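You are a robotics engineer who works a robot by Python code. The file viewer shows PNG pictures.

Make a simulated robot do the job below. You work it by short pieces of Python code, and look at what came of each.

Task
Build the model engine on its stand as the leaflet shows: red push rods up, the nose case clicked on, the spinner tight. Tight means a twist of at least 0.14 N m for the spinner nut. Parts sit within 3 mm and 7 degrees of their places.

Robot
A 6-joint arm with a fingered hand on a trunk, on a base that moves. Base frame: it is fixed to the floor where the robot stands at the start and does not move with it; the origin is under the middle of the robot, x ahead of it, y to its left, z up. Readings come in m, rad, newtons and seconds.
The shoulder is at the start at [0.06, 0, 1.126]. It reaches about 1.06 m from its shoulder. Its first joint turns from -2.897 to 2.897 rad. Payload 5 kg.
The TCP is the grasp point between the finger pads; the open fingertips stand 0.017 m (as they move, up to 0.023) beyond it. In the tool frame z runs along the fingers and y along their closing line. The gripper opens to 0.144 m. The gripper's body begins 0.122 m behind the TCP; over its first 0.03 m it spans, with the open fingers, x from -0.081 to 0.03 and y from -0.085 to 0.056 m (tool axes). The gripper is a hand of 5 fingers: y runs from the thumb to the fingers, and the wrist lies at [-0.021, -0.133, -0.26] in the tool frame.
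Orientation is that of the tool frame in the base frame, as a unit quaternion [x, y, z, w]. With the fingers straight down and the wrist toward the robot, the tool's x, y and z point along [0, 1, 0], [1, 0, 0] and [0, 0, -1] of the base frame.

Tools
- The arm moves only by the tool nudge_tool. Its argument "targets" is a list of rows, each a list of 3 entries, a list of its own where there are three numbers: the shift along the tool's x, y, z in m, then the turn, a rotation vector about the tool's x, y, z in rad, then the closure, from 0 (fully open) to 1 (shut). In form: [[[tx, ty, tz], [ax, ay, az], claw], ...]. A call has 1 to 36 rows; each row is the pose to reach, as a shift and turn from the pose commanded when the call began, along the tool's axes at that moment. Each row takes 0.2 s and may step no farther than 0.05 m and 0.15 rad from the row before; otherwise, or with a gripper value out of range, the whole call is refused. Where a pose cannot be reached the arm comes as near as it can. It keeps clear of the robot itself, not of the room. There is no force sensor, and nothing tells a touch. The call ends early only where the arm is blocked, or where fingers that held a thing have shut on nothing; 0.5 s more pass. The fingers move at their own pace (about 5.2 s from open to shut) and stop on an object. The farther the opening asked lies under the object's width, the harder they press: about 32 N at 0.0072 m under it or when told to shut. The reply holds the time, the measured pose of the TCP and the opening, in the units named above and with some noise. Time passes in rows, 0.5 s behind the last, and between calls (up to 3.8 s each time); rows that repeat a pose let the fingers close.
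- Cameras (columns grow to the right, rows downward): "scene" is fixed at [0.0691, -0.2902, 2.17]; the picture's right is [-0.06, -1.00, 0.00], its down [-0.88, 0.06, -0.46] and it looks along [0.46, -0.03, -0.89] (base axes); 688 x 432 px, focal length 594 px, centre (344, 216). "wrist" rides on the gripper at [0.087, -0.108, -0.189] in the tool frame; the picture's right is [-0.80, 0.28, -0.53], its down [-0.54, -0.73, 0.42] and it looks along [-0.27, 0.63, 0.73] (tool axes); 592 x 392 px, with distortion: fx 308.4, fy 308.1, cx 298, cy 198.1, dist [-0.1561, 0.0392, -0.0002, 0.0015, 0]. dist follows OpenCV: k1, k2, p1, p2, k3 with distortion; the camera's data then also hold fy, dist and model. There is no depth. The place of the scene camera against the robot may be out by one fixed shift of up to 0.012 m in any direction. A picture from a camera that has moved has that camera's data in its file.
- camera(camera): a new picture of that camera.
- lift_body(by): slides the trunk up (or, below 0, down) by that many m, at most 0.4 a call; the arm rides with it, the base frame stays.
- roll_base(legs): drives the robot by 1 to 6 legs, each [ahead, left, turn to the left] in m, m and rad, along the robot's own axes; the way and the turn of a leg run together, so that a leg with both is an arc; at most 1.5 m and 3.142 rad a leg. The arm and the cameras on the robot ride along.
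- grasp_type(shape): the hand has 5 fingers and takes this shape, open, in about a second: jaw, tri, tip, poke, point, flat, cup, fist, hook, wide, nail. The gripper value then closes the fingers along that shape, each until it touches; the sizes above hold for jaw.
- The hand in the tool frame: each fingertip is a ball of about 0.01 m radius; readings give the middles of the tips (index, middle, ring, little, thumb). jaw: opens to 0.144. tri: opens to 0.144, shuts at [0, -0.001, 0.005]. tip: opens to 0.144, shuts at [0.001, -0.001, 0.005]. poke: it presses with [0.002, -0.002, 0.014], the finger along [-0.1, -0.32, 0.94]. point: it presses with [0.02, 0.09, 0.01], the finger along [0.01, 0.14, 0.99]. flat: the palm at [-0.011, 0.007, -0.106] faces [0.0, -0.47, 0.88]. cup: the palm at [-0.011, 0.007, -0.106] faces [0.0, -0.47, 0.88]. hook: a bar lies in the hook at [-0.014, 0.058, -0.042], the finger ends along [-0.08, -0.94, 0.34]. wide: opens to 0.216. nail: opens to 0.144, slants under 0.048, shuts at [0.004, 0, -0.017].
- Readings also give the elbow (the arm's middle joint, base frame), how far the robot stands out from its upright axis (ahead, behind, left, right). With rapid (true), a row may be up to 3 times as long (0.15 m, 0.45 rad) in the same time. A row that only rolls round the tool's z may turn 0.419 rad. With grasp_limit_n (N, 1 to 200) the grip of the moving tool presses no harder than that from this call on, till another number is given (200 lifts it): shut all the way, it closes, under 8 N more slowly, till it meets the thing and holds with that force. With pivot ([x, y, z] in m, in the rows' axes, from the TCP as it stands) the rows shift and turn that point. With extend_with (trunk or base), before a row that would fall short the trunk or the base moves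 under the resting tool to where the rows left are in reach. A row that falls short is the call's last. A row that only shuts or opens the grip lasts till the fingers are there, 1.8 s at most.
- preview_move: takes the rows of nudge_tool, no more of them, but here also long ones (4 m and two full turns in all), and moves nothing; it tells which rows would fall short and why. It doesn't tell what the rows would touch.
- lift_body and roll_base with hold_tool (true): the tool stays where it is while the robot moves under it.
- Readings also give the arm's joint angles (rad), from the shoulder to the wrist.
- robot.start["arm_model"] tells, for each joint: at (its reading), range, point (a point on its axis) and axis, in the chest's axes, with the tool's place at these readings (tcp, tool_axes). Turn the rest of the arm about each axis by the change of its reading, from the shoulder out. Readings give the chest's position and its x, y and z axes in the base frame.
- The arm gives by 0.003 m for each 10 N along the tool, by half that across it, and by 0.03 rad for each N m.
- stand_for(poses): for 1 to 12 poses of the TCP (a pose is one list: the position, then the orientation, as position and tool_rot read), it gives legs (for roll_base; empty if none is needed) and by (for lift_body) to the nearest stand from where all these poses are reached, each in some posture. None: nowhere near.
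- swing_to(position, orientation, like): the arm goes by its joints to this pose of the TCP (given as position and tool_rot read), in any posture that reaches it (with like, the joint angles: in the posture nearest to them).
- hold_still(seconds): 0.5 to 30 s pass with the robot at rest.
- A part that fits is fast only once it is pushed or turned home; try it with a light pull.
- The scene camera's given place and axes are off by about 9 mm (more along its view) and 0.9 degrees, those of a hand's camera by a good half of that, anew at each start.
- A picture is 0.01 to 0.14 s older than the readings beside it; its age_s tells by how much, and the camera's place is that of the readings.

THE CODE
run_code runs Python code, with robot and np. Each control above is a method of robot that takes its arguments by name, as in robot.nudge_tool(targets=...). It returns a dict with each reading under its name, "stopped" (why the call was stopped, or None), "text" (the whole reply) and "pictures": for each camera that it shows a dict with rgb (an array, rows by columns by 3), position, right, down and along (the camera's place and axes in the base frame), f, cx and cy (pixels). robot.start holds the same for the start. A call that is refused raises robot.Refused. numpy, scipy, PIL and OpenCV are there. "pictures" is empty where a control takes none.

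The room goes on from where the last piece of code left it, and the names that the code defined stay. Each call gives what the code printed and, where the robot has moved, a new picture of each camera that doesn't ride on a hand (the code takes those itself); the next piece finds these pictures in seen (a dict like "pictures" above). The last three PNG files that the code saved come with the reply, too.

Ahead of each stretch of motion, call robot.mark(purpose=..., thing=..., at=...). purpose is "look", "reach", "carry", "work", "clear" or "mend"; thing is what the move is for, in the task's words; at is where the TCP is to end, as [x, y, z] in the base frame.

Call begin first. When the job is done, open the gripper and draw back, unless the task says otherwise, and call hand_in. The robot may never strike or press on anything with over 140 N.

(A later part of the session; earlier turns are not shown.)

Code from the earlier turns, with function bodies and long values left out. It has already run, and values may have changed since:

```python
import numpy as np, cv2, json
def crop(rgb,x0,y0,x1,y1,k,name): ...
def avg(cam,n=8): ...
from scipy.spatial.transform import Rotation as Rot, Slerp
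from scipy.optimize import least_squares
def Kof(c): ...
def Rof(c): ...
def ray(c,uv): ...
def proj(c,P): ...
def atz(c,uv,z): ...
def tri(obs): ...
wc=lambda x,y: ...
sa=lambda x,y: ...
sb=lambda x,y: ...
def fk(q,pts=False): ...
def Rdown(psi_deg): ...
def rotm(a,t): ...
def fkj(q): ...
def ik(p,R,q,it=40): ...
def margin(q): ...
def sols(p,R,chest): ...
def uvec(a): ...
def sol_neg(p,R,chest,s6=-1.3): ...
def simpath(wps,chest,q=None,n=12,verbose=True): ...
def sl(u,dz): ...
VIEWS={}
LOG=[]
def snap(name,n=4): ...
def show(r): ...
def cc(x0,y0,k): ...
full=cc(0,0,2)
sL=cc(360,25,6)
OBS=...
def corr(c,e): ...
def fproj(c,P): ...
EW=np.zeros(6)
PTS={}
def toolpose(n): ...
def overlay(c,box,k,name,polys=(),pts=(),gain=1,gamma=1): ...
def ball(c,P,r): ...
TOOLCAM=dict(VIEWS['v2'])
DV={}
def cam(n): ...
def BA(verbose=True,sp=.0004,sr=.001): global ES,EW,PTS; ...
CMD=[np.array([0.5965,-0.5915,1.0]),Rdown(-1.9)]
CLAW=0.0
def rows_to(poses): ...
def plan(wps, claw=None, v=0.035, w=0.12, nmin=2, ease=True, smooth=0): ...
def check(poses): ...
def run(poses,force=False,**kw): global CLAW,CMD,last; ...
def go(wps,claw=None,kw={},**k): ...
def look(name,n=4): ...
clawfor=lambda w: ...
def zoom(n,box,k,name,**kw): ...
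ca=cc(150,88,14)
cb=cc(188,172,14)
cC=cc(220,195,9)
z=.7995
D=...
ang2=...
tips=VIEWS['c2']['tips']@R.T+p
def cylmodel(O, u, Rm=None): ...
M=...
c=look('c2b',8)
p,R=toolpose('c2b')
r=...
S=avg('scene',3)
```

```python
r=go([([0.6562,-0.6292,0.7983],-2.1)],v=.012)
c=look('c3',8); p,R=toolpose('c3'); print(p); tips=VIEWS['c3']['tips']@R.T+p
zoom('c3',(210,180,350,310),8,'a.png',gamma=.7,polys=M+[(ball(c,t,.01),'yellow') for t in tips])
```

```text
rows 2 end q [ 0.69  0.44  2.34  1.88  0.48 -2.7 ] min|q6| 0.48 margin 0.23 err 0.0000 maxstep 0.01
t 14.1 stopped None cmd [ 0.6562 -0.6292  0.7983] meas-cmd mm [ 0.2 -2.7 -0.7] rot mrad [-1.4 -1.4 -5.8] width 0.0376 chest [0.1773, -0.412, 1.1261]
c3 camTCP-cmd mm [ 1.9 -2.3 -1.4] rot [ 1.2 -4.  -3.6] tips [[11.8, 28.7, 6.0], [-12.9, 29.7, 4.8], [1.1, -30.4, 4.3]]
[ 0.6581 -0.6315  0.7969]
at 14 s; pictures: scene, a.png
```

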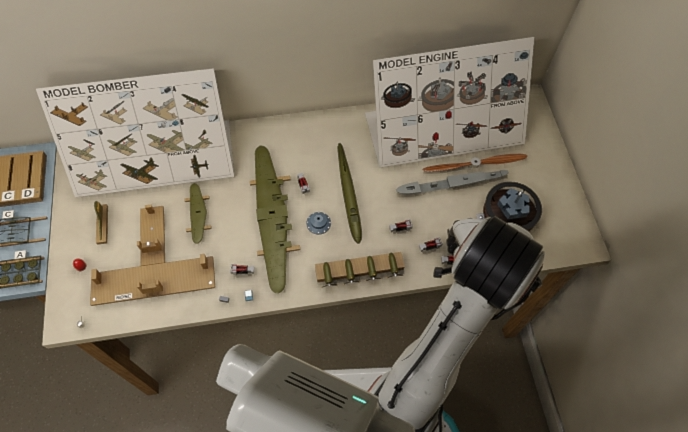

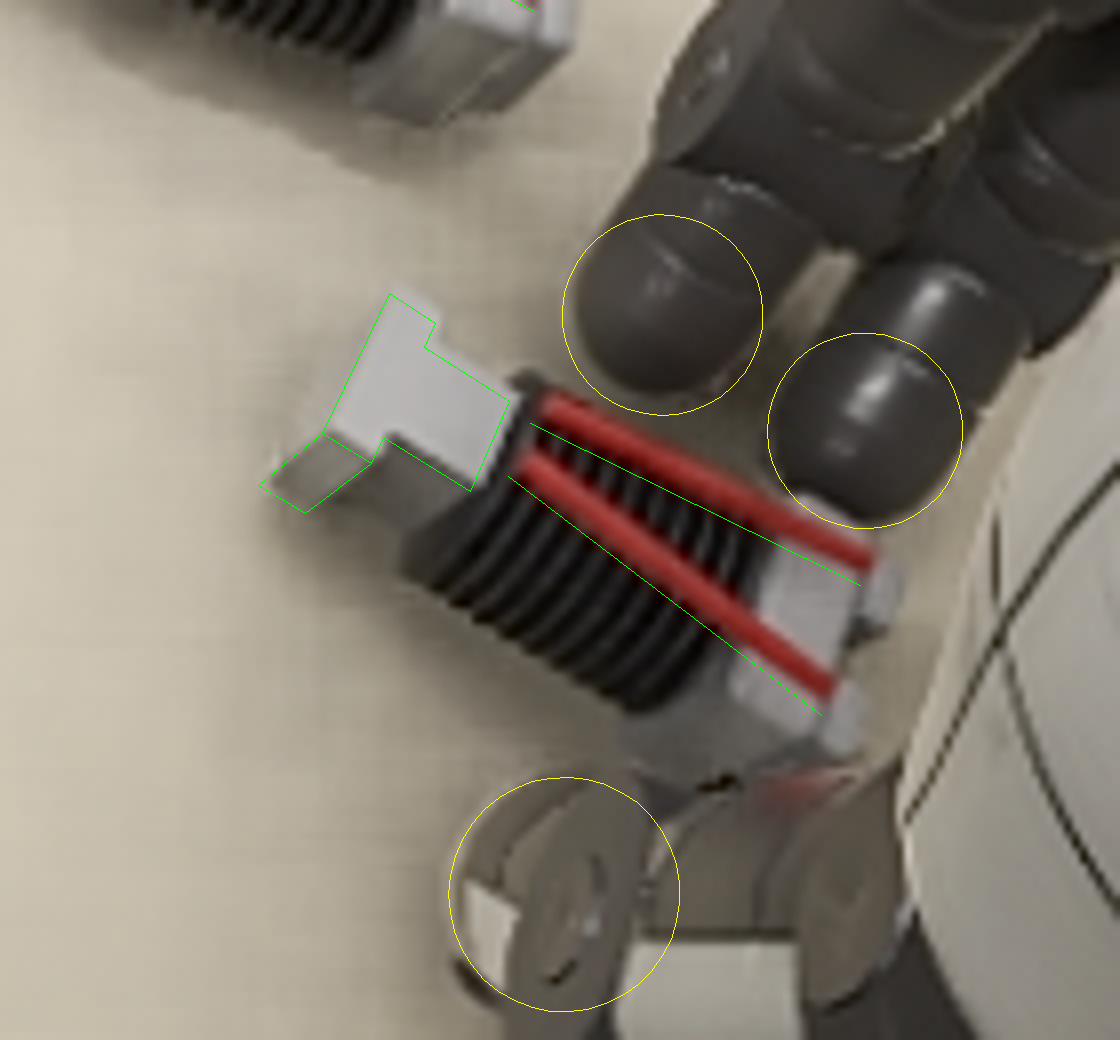

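```python
pg=CMD[0]+[0.0002,0.001,0]
r=run([(pg,CMD[1],CLAW),(pg,CMD[1],1.0)],grasp_limit_n=20)
print(r['text'])
c=look('c4',8); p,R=toolpose('c4'); print(p); tips=VIEWS['c4']['tips']@R.T+p
zoom('c4',(210,180,350,310),8,'a.png',gamma=.7,polys=M+[(ball(c,t,.01),'yellow') for t in tips])
```

```text
rows 2 end q [ 0.68  0.44  2.34  1.88  0.48 -2.7 ] min|q6| 0.48 margin 0.23 err 0.0000 maxstep 0.01
t 16.0 stopped None cmd [ 0.6564 -0.6282  0.7983] meas-cmd mm [-1.3 -2.5 -0.1] rot mrad [-1.4 -1.4 -5.8] width 0.0194 chest [0.1772, -0.4119, 1.1261]
time_s: 16.0
position: [0.6551, -0.6307, 0.7982]
tool_rot: [0.722, 0.692, 0.0, 0.001]
gripper_width: 0.0194
shape: tri
fingertips: [[0.0116, 0.0181, 0.0056], [-0.0142, 0.0176, 0.0046], [-0.0352, -0.0086, -0.0864], [-0.0512, -0.01, -0.0952], [0.0, -0.0199, 0.0033]]
joint angles: [0.688, 0.44, 0.0, 2.342, 1.888, 0.482, -2.712]
elbow: [0.3789, -0.5301, 1.4268]
joints allow a turn about the tool's z of: [0.349, -1.571]
trunk travel left (down, up): [-0.535, 0.055]
robot x, y, heading: [0.175, -0.4111, -0.001]
stands out: [0.554, 0.319, 0.319, 0.319]
chest position: [0.1772, -0.4119, 1.1261]
chest axes: [[1.0, -0.0029, -0.0007], [0.0029, 1.0, 0.0004], [0.0007, -0.0004, 1.0]]
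c4 camTCP-cmd mm [ 0.4 -3.  -1.3] rot [-1.4 -3.5 -5.1] tips [[11.6, 18.1, 5.6], [-14.2, 17.6, 4.6], [0.0, -19.9, 3.3]]
[ 0.6568 -0.6312  0.797 ]
at 16 s; pictures: scene, a.png
```

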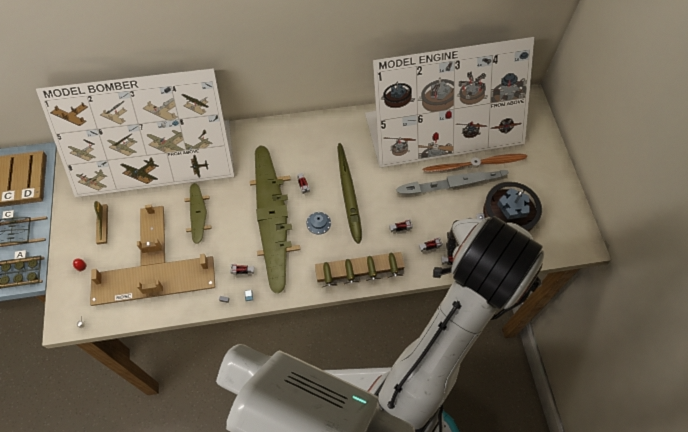

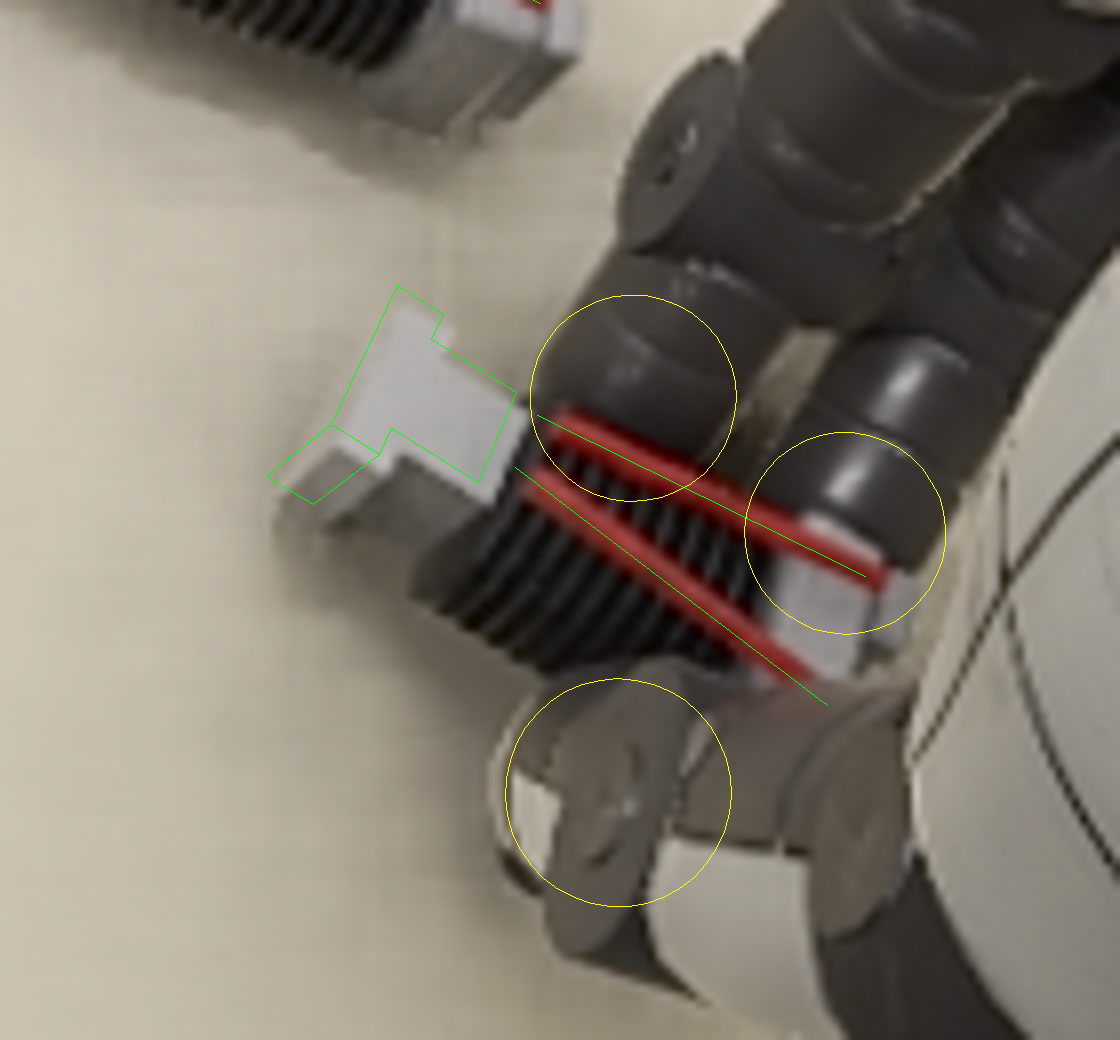

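```python
sc=cc(470,170,12); c=cam('S'); ZT=0.780
def fitcirc(P):
    P=np.array(P); A=np.c_[2*P[:,:2],np.ones(len(P))]; s=np.linalg.lstsq(A,(P[:,:2]**2).sum(1),rcond=None)[0]; return s[:2],np.sqrt(s[2]+s[:2]@s[:2])
print('base bottom',fitcirc([atz(c,sc(*uv),ZT) for uv in [(160,480),(185,590),(260,700),(380,775),(520,805),(640,780),(720,725)]]))
for z in (.82,.83,.84,.85,.86):
    print(z,'ring',fitcirc([atz(c,sc(*uv),z) for uv in [(480,143),(320,185),(200,350),(195,480),(290,640),(450,725),(600,740),(770,680),(862,490),(800,315),(650,190)]]),'case',fitcirc([atz(c,sc(*uv),z) for uv in [(495,220),(352,362),(477,542),(715,512),(705,298)]]))
for z in (.88,.90,.92,.94): print(z,atz(c,sc(645,238),z))
def tcam(): return corr(TOOLCAM,EW)
o,v=ray(tcam(),cc(210,180,8)(511,457))
for y in(-.002,-.001,0): print(o+v*(y-o[1])/v[1])
for uv,z in [((560,430),0),((508,290),0),((543,84),.78)]: print(atz(c,uv,z))
```

```text
base bottom (array([ 0.791 , -0.7916]), np.float64(0.06888995039164944))
0.82 ring (array([ 0.7898, -0.7912]), np.float64(0.0728770027282754)) case (array([ 0.8019, -0.8   ]), np.float64(0.04311104106169159))
0.83 ring (array([ 0.7845, -0.7876]), np.float64(0.07233441779943617)) case (array([ 0.7965, -0.7963]), np.float64(0.042790070106929694))
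0.84 ring (array([ 0.7792, -0.7839]), np.float64(0.07179183287060137)) case (array([ 0.7911, -0.7925]), np.float64(0.04246909915215635))
0.85 ring (array([ 0.7739, -0.7803]), np.float64(0.0712492479417633)) case (array([ 0.7857, -0.7888]), np.float64(0.04214812819737395))
0.86 ring (array([ 0.7686, -0.7766]), np.float64(0.07070666301291559)) case (array([ 0.7803, -0.7851]), np.float64(0.04182715724260616))
0.88 [ 0.8047 -0.8038  0.88  ]
0.9 [ 0.7933 -0.796   0.9   ]
0.92 [ 0.782  -0.7881  0.92  ]
0.94 [ 0.7707 -0.7803  0.94  ]
[ 0.0244 -0.002  -0.0059]
[ 0.0238 -0.001  -0.0043]
[ 0.0233  0.     -0.0027]
[ 0.3374 -1.0938  0.    ]
[ 0.8578 -1.0042  0.    ]
[ 1.2212 -0.9717  0.78  ]
at 16 s; pictures: none, as the robot has not moved
```

```python
C0=np.array([0.790,-0.7915,0.84])
robot.mark(purpose='carry',thing='first cylinder',at=[0.731,-0.797,0.837])
P=plan([(CMD[0]+[0,0,.04],-2.1),([0.675,-0.68,0.93],-12),([0.715,-0.775,0.935],-65)],smooth=1.5)
check(P)
r=run(P)
c=look('s1',8); crop(c['rgb'],0,0,592,392,2,'a.png')
```

```text
rows 14 end q [ 0.56  0.32  2.01 -1.07  0.48  1.27] min|q6| 0.13 margin 0.22 err 0.0002 maxstep 0.82
rows 14 end q [ 0.56  0.32  2.01 -1.07  0.48  1.27] min|q6| 0.13 margin 0.22 err 0.0002 maxstep 0.82
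t 19.8 stopped None cmd [ 0.715 -0.775  0.935] meas-cmd mm [ 0.3 -4.1 -0.1] rot mrad [-1.5 -2.4 -3.1] width 0.0201 chest [0.1774, -0.4121, 1.1261]
s1 camTCP-cmd mm [ 2.1 -4.  -0.2] rot [-0.9 -2.  -2.7] tips [[11.5, 17.4, 4.8], [-14.2, 17.6, 4.6], [0.0, -19.9, 3.3]]
at 20 s; pictures: scene, a.png
```

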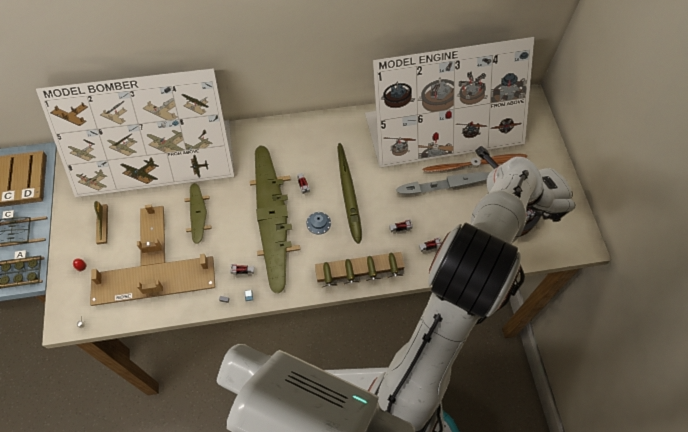

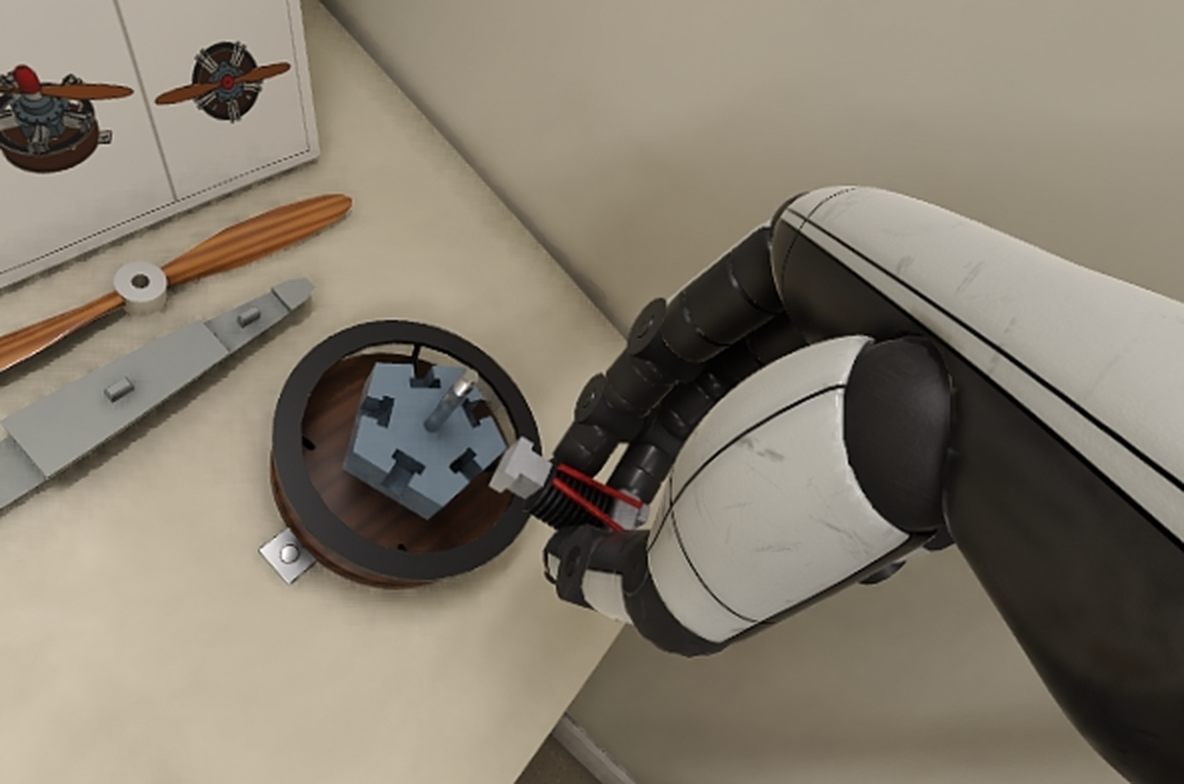

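```python
zoom('s1',(165,170,270,270),11,'a.png',gamma=.7)
zoom('s1',(0,0,190,200),6,'b.png',gamma=.8)
zoom('s1',(210,180,350,310),8,'c.png',gamma=.7)
```

```text
at 20 s; pictures: a.png, b.png, c.png
```

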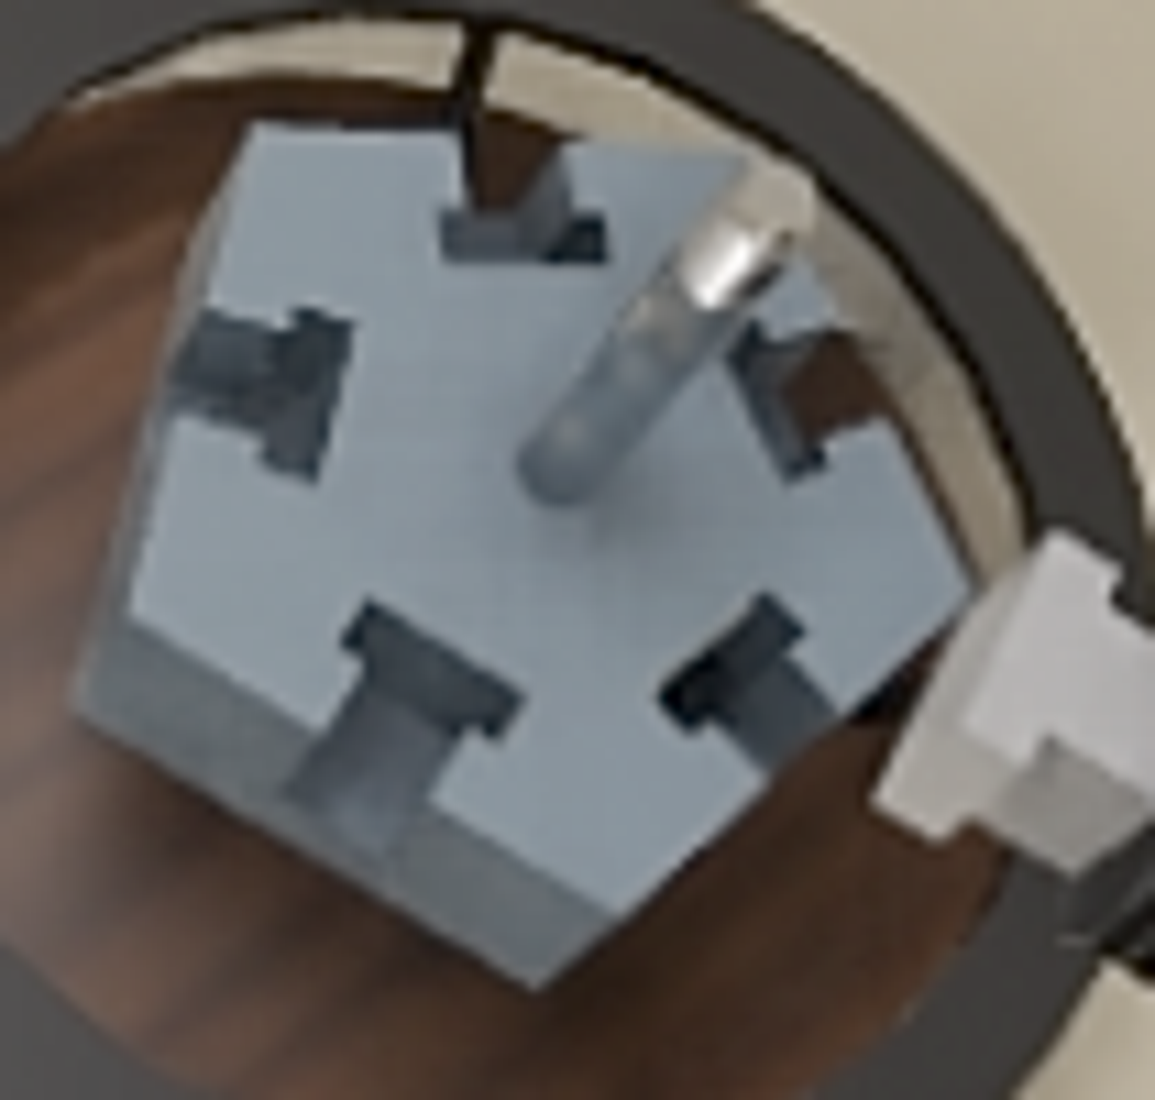

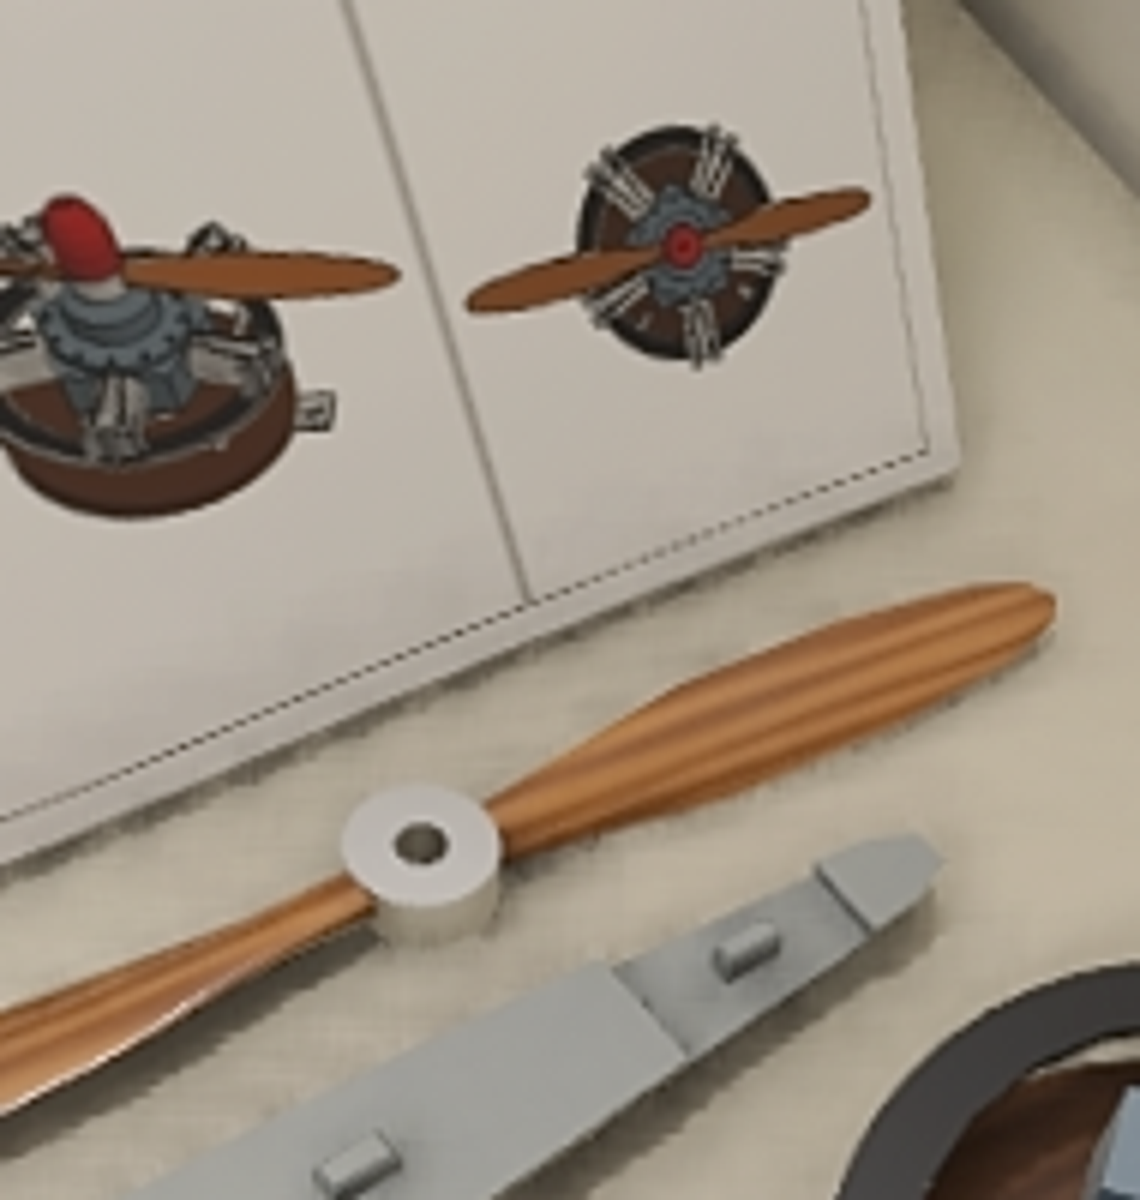

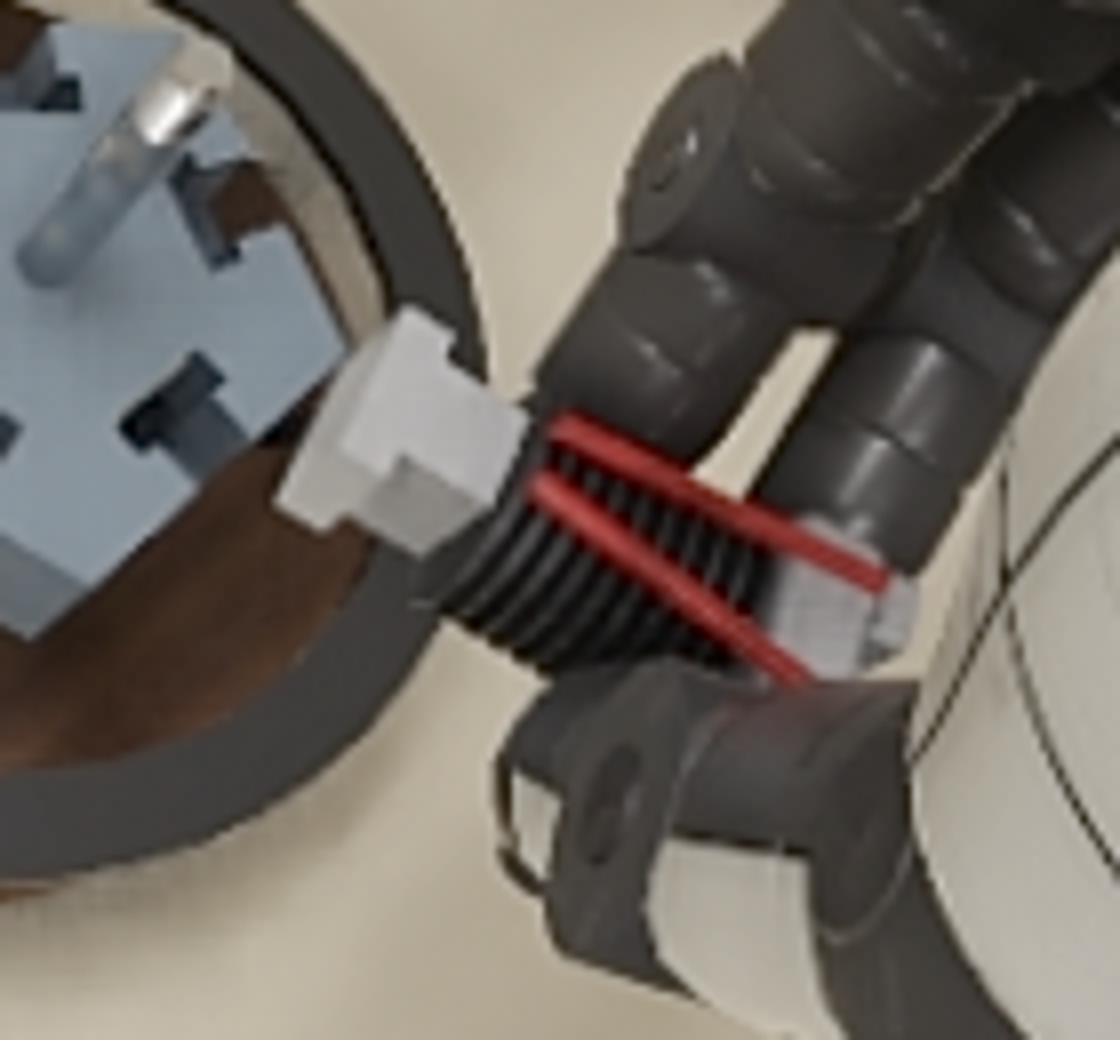

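```python
s1a=cc(165,170,11); s1b=cc(0,0,6)
OBS.update({
'hub':{'s1':s1b(421,843),'S':sb(635,128)},
'pegR':{'s1':s1b(747,944),'S':sb(738,202)},
'pegM':{'s1':s1b(357,1160),'S':sb(573,226)},
'leafBR':{'s1':s1b(958,468),'S':sL(995,706)},
'k1':{'s1':s1a(250,121),'S':sc(495,218)},'k2':{'s1':s1a(127,614),'S':sc(350,362)},'k3':{'s1':s1a(616,920),'S':sc(477,543)},'k4':{'s1':s1a(972,592),'S':sc(717,513)},
})
OBS['lug']['s1']=full(290,552)
BA(sp=.0007,sr=.002,verbose=False)
for n in ('hub','pegR','pegM','leafBR','k1','k2','k3','k4','lug','A_nk','B_nk','stickFbot'): print(n,PTS[n],{v:round(float(np.linalg.norm(fproj(cam(v),PTS[n])[0]-uv)),1) for v,uv in OBS[n].items()})
print(DV)
c=cam('s1'); z=np.mean([PTS['k%d'%i][2] for i in range(1,5)])
K=[atz(c,OBS['k%d'%i]['s1'],z) for i in range(1,5)]; cen,rad=fitcirc(K); print(cen,rad,z,[np.degrees(np.arctan2(*(k[:2]-cen)[::-1]))%72 for k in K])
SL={113.5:[(318,730),(364,660),(340,643),(368,595),(526,695),(497,741),(472,725),(428,803)],185.5:[(767,778),(712,718),(690,735),(657,697),(770,592),(806,632),(788,652),(836,712)],41.5:[(201,311),(288,331),(298,305),(354,321),(318,485),(257,465),(266,440),(175,415)],-30.5:[(562,145),(574,211),(603,213),(608,264),(443,262),(438,210),(468,208),(460,132)]}
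for u,L in SL.items():
    U=uvec(u);V=np.cross([0,0,1],U); print(u,[(round(float((atz(c,s1a(*x),z)[:2]-cen)@U[:2]*1e3),1),round(float((atz(c,s1a(*x),z)[:2]-cen)@V[:2]*1e3),1)) for x in L])
```

```text
EW [ 0.0006  0.0075 -0.0009  0.     -0.0062 -0.0074] [0.001  0.0011 0.0022 0.0029 0.0027 0.0035] tool [-0.0043 -0.0059  0.0022]
ES [ 0.0076 -0.0034  0.0045  0.0001  0.0066 -0.0193] [0.0077 0.0075 0.0036 0.005  0.0049 0.0029]
hub [ 0.9372 -0.7182  0.8138] {'s1': 0.1, 'S': 0.3}
pegR [ 0.9079 -0.7653  0.7929] {'s1': 0.0, 'S': 0.1}
pegM [ 0.894  -0.6861  0.8007] {'s1': 0.0, 'S': 0.1}
leafBR [ 1.0227 -0.8857  0.7681] {'s1': 0.0, 'S': 0.1}
k1 [ 0.8355 -0.7912  0.8366] {'s1': 0.0, 'S': 0.0}
k2 [ 0.7998 -0.7524  0.839 ] {'s1': 0.0, 'S': 0.1}
k3 [ 0.7535 -0.7713  0.8422] {'s1': 0.1, 'S': 0.2}
k4 [ 0.7597 -0.8241  0.8392] {'s1': 0.1, 'S': 0.2}
lug [ 0.7823 -0.7146  0.783 ] {'v2': 0.4, 'S': 0.4, 's1': 0.3}
A_nk [ 0.7482 -0.4759  0.801 ] {'c1': 0.3, 'v2': 0.4}
B_nk [ 0.6887 -0.5471  0.8034] {'c1': 0.0, 'v2': 0.0}
stickFbot [ 0.9163 -0.213   0.7826] {'v1': 0.1, 'v2': 0.1}
{'v1': array([-0.0002,  0.    , -0.0001, -0.0011,  0.0006, -0.0015]), 'v2': array([ 0.0003, -0.0002,  0.0006,  0.0003,  0.0005,  0.0007]), 'w0': array([-0.0002, -0.    , -0.0001,  0.0011, -0.0014, -0.0016]), 'c1': array([ 0.0006,  0.0004, -0.0004, -0.0002,  0.0016,  0.0024]), 's1': array([-0.0004,  0.0003, -0.0002, -0.0009, -0.0012, -0.0002])}
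[ 0.7914 -0.7947] 0.04338930169355833 0.8392549697136564 [np.float64(6.369646918001), np.float64(6.91176118750532), np.float64(5.922044738137458), np.float64(6.69517133918464)]
113.5 [(35.0, -5.3), (27.0, -5.2), (26.8, -7.8), (21.4, -8.0), (21.2, 8.7), (26.6, 8.6), (26.6, 6.0), (35.2, 6.2)]
185.5 [(34.9, -4.5), (27.3, -4.7), (27.2, -7.6), (22.6, -7.6), (21.8, 8.9), (26.9, 9.0), (27.2, 6.0), (34.5, 5.7)]
41.5 [(35.1, -4.3), (27.1, -5.1), (26.8, -8.0), (21.5, -8.3), (21.0, 8.9), (26.7, 8.8), (26.5, 6.2), (34.8, 6.5)]
-30.5 [(34.5, -4.7), (27.2, -5.1), (27.2, -8.1), (21.7, -7.9), (21.0, 8.7), (26.5, 8.6), (26.9, 5.6), (35.1, 5.6)]
at 20 s; pictures: none, as the robot has not moved
```

```python
from scipy.ndimage import map_coordinates, gaussian_filter, spline_filter
from matplotlib.path import Path as MPath
```

```text
Traceback (most recent call last):
  File "code28", line 3, in <module>
    from matplotlib.path import Path as MPath
ModuleNotFoundError: No module named 'matplotlib'
at 20 s; pictures: none, as the robot has not moved
```

```python
from scipy.ndimage import map_coordinates, gaussian_filter, spline_filter
def prep(c):
    return [spline_filter(gaussian_filter(c['rgb'][...,k].astype(float),.4),3) for k in range(3)]
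def inpoly(uv,poly):
    poly=np.array(poly,np.float32); return np.array([cv2.pointPolygonTest(poly,(float(x),float(y)),True)>-1.5 for x,y in uv])
def sample(segs,ns):
    P=[];D=[]
    for (a,b),t in zip(segs,ns): P.append(a+(b-a)*t[:,None]); D.append(np.tile(b-a,(len(t),1)))
    return np.vstack(P),np.vstack(D)
def edgefit(views,model,x0,sig,rng=(3,2,1.2,1,1),thr=5,prior=None,quiet=False):
    # views: list of (cam, maskpolys); model(x,i)-> list of segments
    x=np.array(x0,float); sig=np.array(sig,float); xp=x.copy() if prior is None else np.array(prior,float); ims=[prep(c) for c,_ in views]
    for R_ in rng:
        data=[]
        for i,(c,masks) in enumerate(views):
            segs=model(x,i); ns=[]
            for a,b in segs:
                L=np.linalg.norm(np.diff(fproj(c,np.array([a,b])),axis=0)); m=min(.5,1.2/L); ns.append(np.linspace(m,1-m,max(1,int(L-1.4))))
            P,D=sample(segs,ns); uv=fproj(c,P); t=fproj(c,P+D*1e-3)-uv; t/=np.linalg.norm(t,axis=1,keepdims=True); nr=np.c_[-t[:,1],t[:,0]]
            s=np.arange(-R_-.2,R_+.21,.1); G=uv[:,None]+s[None,:,None]*nr[:,None]
            prof=np.stack([map_coordinates(im,[G[...,1],G[...,0]],order=3,prefilter=False,mode='nearest') for im in ims[i]],-1)
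            g=np.linalg.norm(np.gradient(prof,.1,axis=1),axis=-1)/1.73
            pk=(g[:,1:-1]>=g[:,:-2])&(g[:,1:-1]>=g[:,2:]); sc_=np.where(pk,g[:,1:-1],0)*np.exp(-.5*(s[1:-1]/R_)**2); j=sc_.argmax(1)+1
            ok=(sc_.max(1)>0)&(g[np.arange(len(j)),j]>thr)&(uv[:,0]>3)&(uv[:,1]>3)&(uv[:,0]<c['rgb'].shape[1]-4)&(uv[:,1]<c['rgb'].shape[0]-4)
            for m in masks: ok&=~inpoly(uv,m)
            data.append((ns,uv+s[j][:,None]*nr,nr,ok))
        def res(z):
            xx=xp+z*sig; out=[]
            for i,(c,_) in enumerate(views):
                ns,tg,nr,ok=data[i]; P,_=sample(model(xx,i),ns); r=((fproj(c,P)-tg)*nr).sum(1)[ok]/.35
                out.append(np.sign(r)*np.sqrt(np.log1p(r*r)))
            return np.concatenate(out+[z])
        so=least_squares(res,(x-xp)/sig,diff_step=None); x=xp+so.x*sig
    sd=np.sqrt(np.diag(np.linalg.inv(so.jac.T@so.jac)))*sig; r=so.fun[:-len(x)]
    if not quiet: print('n',len(r),'med px %.2f'%(np.median(np.abs(r))*.35))
    return x,sd
def poly2segs(P,closed=False):
    P=np.array(P); return list(zip(P[:-1],P[1:]))+([(P[-1],P[0])] if closed else [])
CD=np.array([35,5.5,8.4,27,21.4,73.5,61,-20.])  # apothem, neck half, bar half, r lip, r back, ring outer, ring inner, ring dz (mm)
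def slotpoly(d):
    a,n,b,r1,r0=d[:5]; h=a*np.tan(np.pi/5)
    return np.array([(a,-h,0),(a,-n,0),(r1,-n,0),(r1,-b,0),(r0,-b,0),(r0,b,0),(r1,b,0),(r1,n,0),(a,n,0),(a,h,0)])*1e-3
def casesegs(pose,d=None,slots=range(5),ring=True):
    d=CD if d is None else d; c=np.array(pose[:3]); segs=[]
    for k in range(5):
        R=rotm([0,0,1],np.radians(pose[3]+72*k)); s=poly2segs(slotpoly(d)@R.T+c); segs+=s if k in slots else [s[0],s[-1]]
    if ring:
        t=np.linspace(0,2*np.pi,49)
        for r in d[5:7]: segs+=poly2segs(c+np.c_[r*np.cos(t),r*np.sin(t),0*t+d[7]]*1e-3)
    return segs
def hull(c,P): return cv2.convexHull(fproj(c,np.array(P)).astype(np.float32))[:,0]
def shaftmask(c,pose):
    t=np.linspace(0,6.28,12); return hull(c,[np.array(pose[:3])+[.0045*np.cos(a),.0045*np.sin(a),z] for a in t for z in(0,.068)])
h_=cc(210,180,8)
HAND=np.array([h_(*x) for x in [(405,295),(330,360),(268,505),(320,540),(405,560),(405,605),(540,680),(485,760),(495,860),(560,970)]]+[(350,335),(592,392),(592,140),(420,88),(380,108),(315,150)]+[h_(*x) for x in [(605,240),(520,390),(455,330)]])
c=cam('s1'); pose=np.array([.7914,-.7947,.8393,186.5])
x,sd=edgefit([(c,[HAND,shaftmask(c,pose)])],lambda x,i:casesegs(x[:4],np.r_[x[4:9],CD[5:]],ring=False),np.r_[pose,CD[:5]],[.003,.003,1e-5,2]+[1]*5)
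print(x,sd); CD[:5]=x[4:]; CASE=x[:4].copy()
zoom('s1',(130,150,280,300),8,'a.png',gamma=.7,polys=[(s,'lime') for s in casesegs(CASE)])
```

```text
n 300 med px 0.10
[  0.7912  -0.7947   0.8393 186.4313  35.0476   5.4432   8.4535  27.0744  21.3803] [0.     0.     0.     0.0753 0.0361 0.0576 0.0754 0.1272 0.0544]
at 20 s; pictures: a.png
```

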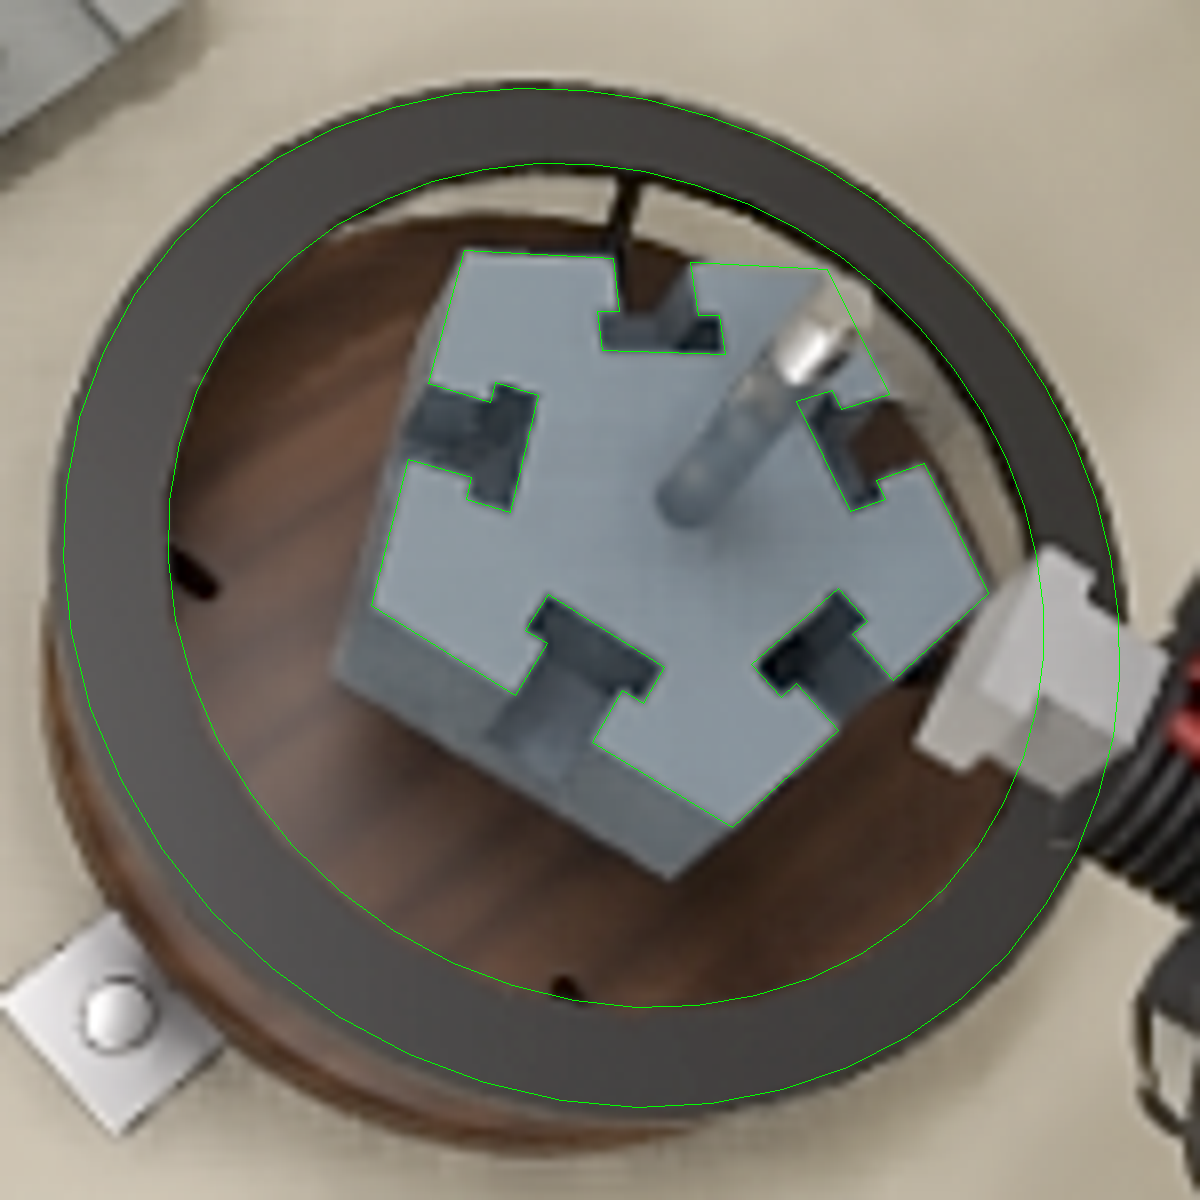

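```python
x,sd=edgefit([(c,[HAND,shaftmask(c,pose)])],lambda x,i:casesegs(CASE,np.r_[CD[:5],x]),[74.7,61,-20],[1,1,1]); print(x,sd); CD[5:]=x
FD=np.array([5.0,7.9,9.0,14.0,14.0]) # neck half, bar half, lip u, back u, height
def footsegs(O,Rm,d=None):
    n,b,u1,u0,h=FD if d is None else d
    S=poly2segs([(0,-n,0),(-u1,-n,0),(-u1,-b,0),(-u0,-b,0),(-u0,b,0),(-u1,b,0),(-u1,n,0),(0,n,0)],True)
    S+=poly2segs([(-u0,b,0),(-u0,b,-h),(-u0,-b,-h),(-u1,-b,-h),(-u1,-b,0)])+poly2segs([(-u1+.5,-n,-h),(0,-n,-h),(0,-n,0)])
    return [(O+Rm@a*1e-3,O+Rm@b*1e-3) for a,b in S]
RM0=np.array([[-1,0,0],[0,1,0],[0,0,-1.]]).T   # cylinder axes (u,v,up) in tool frame
def tview(n):
    d=tcam(); d['rgb']=VIEWS[n]['rgb']; return d
def Rh(x): return RM0@Rot.from_rotvec(x[3:6]).as_matrix()
o,v=ray(tcam(),h_(511,457)); O0=o+v*(-.001-o[1])/v[1]; print(O0)
x,sd=edgefit([(tview('s1'),[])],lambda x,i:footsegs(x[:3],Rh(x),x[6:]),np.r_[O0,0,0,0,FD],[.002,.00001,.002,.02,.02,.05]+[1]*5); print(x,sd)
overlay(tview('s1'),(235,205,295,265),16,'a.png',polys=[(s,'lime') for s in footsegs(x[:3],Rh(x),x[6:])])
HX=x[:6].copy(); FD1=x[6:].copy()
print('held O height when gripped', (toolpose('c4')[1]@HX[:3]+toolpose('c4')[0]))
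```

```text
n 765 med px 0.10
[ 75.0606  61.3908 -20.1422] [0.0274 0.0349 0.0584]
[ 0.0233 -0.001  -0.0028]
n 123 med px 0.10
[ 0.023  -0.001  -0.0023 -0.0021 -0.0241 -0.0051  5.2585  8.2377  9.6341 14.8843 14.8326] [0.0001 0.     0.0001 0.0141 0.0071 0.007  0.0704 0.1068 0.1107 0.0839 0.4044]
held O height when gripped [ 0.6568 -0.6081  0.7992]
at 20 s; pictures: a.png
```

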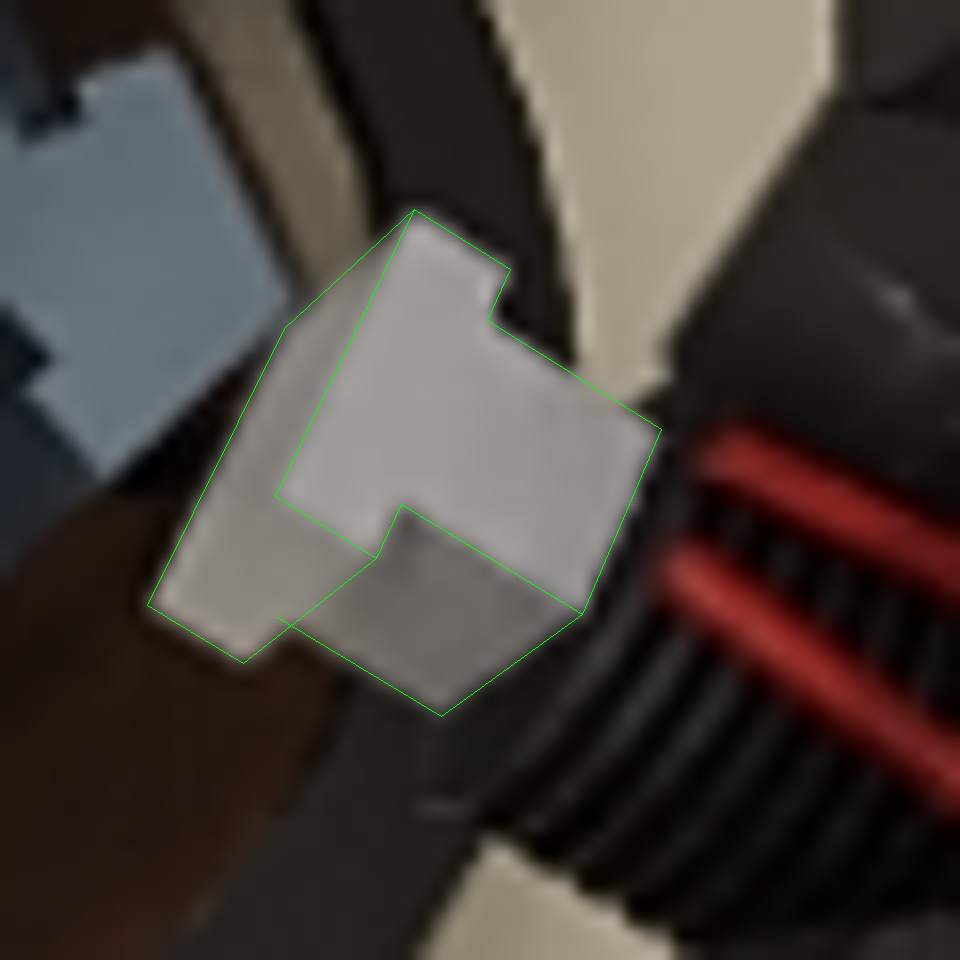

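```python
GAM=2.2
def prep(c):
    return [spline_filter(gaussian_filter(400*(c['rgb'][...,k]/255.)**GAM,.4),3) for k in range(3)]
for GAM in (1.5,2.2):
    x,sd=edgefit([(c,[HAND,shaftmask(c,pose)])],lambda x,i:casesegs(x[:4],x[4:]),np.r_[CASE,CD],[.003,.003,1e-5,2]+[1]*8,thr=2); print(x)
    xc=x
    x,sd=edgefit([(tview('s1'),[])],lambda x,i:footsegs(x[:3],Rh(x),x[6:]),np.r_[O0,0,0,0,FD],[.002,.00001,.002,.02,.02,.05]+[1]*5,thr=2); print(x)
    xf=x
    # cylinders on the table in c2/c3
    for O,u in [([.6575,-.6061,.8015],-92),([.697,-.5549,.8015],-74),([.7547,-.484,.8015],-79)]:
        x,sd=edgefit([(cam('c2'),[])],lambda x,i:footsegs(x[:3],rotm([0,0,1],np.radians(u))@Rot.from_rotvec(x[3:6]).as_matrix(),x[6:]),np.r_[O,0,0,0,xf[6:]],[.002,.002,.00001,.00001,.03,.05]+[1]*5,thr=3); print(x,sd[4])
```

```text
n 798 med px 0.10
[  0.7911  -0.7947   0.8393 186.3973  34.9897   5.5302   8.5553  27.1978  21.2952  75.1208  61.4516 -20.0254]
n 123 med px 0.10
[ 0.0231 -0.001  -0.0022 -0.0004 -0.0257 -0.0058  5.1959  8.1652  9.5966 14.7853 14.728 ]
n 117 med px 0.10
[ 0.6571 -0.6057  0.8015  0.     -0.0098 -0.0022  5.1268  8.2199  9.6223 14.6255 14.3094] 0.006397858715150257
n 118 med px 0.10
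[ 0.6969 -0.554   0.8015 -0.     -0.0147 -0.0164  4.9881  8.1432  9.6171 14.5886 14.451 ] 0.006487183343990513
n 104 med px 0.19
[ 0.7543 -0.483   0.8015 -0.      0.0252  0.0223  5.1432  7.8812  9.4798 14.6881 15.0815] 0.00847269162425759
n 767 med px 0.10
[  0.7911  -0.7947   0.8393 186.3861  34.9171   5.613    8.6646  27.3723  21.2033  75.1849  61.5034 -19.9178]
n 122 med px 0.10
[ 0.0232 -0.001  -0.0022 -0.0015 -0.0275 -0.0049  5.1451  8.0934  9.5451 14.6592 14.586 ]
n 114 med px 0.10
[ 0.6571 -0.6056  0.8015  0.     -0.0114 -0.0031  5.0744  8.1727  9.621  14.5558 14.4563] 0.006407544343538003
n 112 med px 0.10
[ 0.6969 -0.5539  0.8015 -0.     -0.0143 -0.0171  4.9619  8.105   9.5464 14.4659 14.5644] 0.006631742770873483
n 102 med px 0.19
[ 0.7543 -0.4829  0.8015 -0.      0.0262  0.0229  5.0829  7.9046  9.468  14.6325 15.0318] 0.008583031848279049
at 20 s; pictures: none, as the robot has not moved
```

```python
CD=xc[4:].copy(); CASE=xc[:4].copy(); FD=np.array([5.05,8.07,9.55,14.57,14.3])
RD=np.array([1.8,2.8,3.5,37.8,7.1,3.5,1.35])
def redview(c):
    d=dict(c); x=(c['rgb']/255.)**2.2; r=np.clip((x[...,0]-1.35*x[...,1])*3,0,1); r=np.minimum(r,.35)/.35*.6; d['rgb']=np.repeat((255*r**(1/2.2))[...,None],3,-1); return d
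def rodsegs(O,Rm,cpos,d=None):
    ua,va,za,ub,vb,zb,r=RD if d is None else d; S=[]
    for s in(-1,1):
        a=O+Rm@np.array([ua,s*va,za])*1e-3; b=O+Rm@np.array([ub,s*vb,zb])*1e-3; n=np.cross(b-a,a-cpos); n*=r*1e-3/np.linalg.norm(n)
        S+=[(a+n,b+n),(a-n,b-n)]+[(a+n,a-n),(b+n,b-n)]*3
    return S
def Rz(a): return rotm([0,0,1],np.radians(a))
c2=cam('c2'); vs=[(c2,[]),(redview(c2),[])]
def m3(x,i):
    S=[]
    for k in range(3):
        O=np.r_[x[7+3*k:9+3*k],.8015];Rm=Rz(x[9+3*k]); S+=footsegs(O,Rm) if i==0 else rodsegs(O,Rm,c2['position'],x[:7])
    return S
x,sd=edgefit(vs,m3,np.r_[RD,.6571,-.6056,-92,.6969,-.5539,-75,.7543,-.4829,-78.5],[1]*7+[.002,.002,2]*3,thr=3); print(x,'\n',sd); RD=x[:7].copy()
overlay(c2,(150,40,340,290),5,'a.png',polys=[(s,'lime') for s in m3(x,0)+m3(x,1)],gamma=.8)
CYL={'B':(np.r_[x[10:12],.8015],x[12]),'A':(np.r_[x[13:15],.8015],x[15])}
THUMB=np.array([h_(*x) for x in [(540,675),(670,650),(780,672),(915,675),(935,560),(1100,560),(1100,1000),(485,1000),(485,760)]])
def fitheld(n,x0,ysig=1e-5,name='b.png',rng=(3,2,1.2,1,1)):
    t=tview(n)
    m=lambda x,i: footsegs(x[:3],Rh(x)) if i==0 else rodsegs(x[:3],Rh(x),t['position'])
    x,sd=edgefit([(t,[THUMB]),(redview(t),[THUMB])],m,x0,[.003,ysig,.003,.03,.05,.05],thr=2,prior=np.r_[x0[:3],0,0,0],rng=rng); print('held',x,sd)
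    overlay(t,(235,205,335,280),11,name,polys=[(s,'lime') for s in m(x,0)+m(x,1)],gamma=.8); return x
fitheld('c4',HX); HX=fitheld('s1',HX)
```

```text
n 909 med px 0.18
[  1.0511   3.2312   4.973   37.3969   7.3558   5.1683   1.363    0.657   -0.6057 -92.3769   0.6969  -0.5539 -74.6603   0.7542  -0.483  -79.8426] 
 [0.0666 0.0395 0.0753 0.1253 0.0474 0.2071 0.0162 0.     0.     0.1779 0.0001 0.     0.2122 0.0001 0.0001 0.3157]
n 289 med px 0.20
held [ 0.0233 -0.001  -0.0023 -0.0124 -0.017  -0.0089] [0.     0.     0.0001 0.0064 0.0051 0.0037]
n 298 med px 0.19
held [ 0.0231 -0.001  -0.002  -0.0117 -0.018  -0.0058] [0.     0.     0.0001 0.005  0.0049 0.0035]
at 20 s; pictures: a.png, b.png
```

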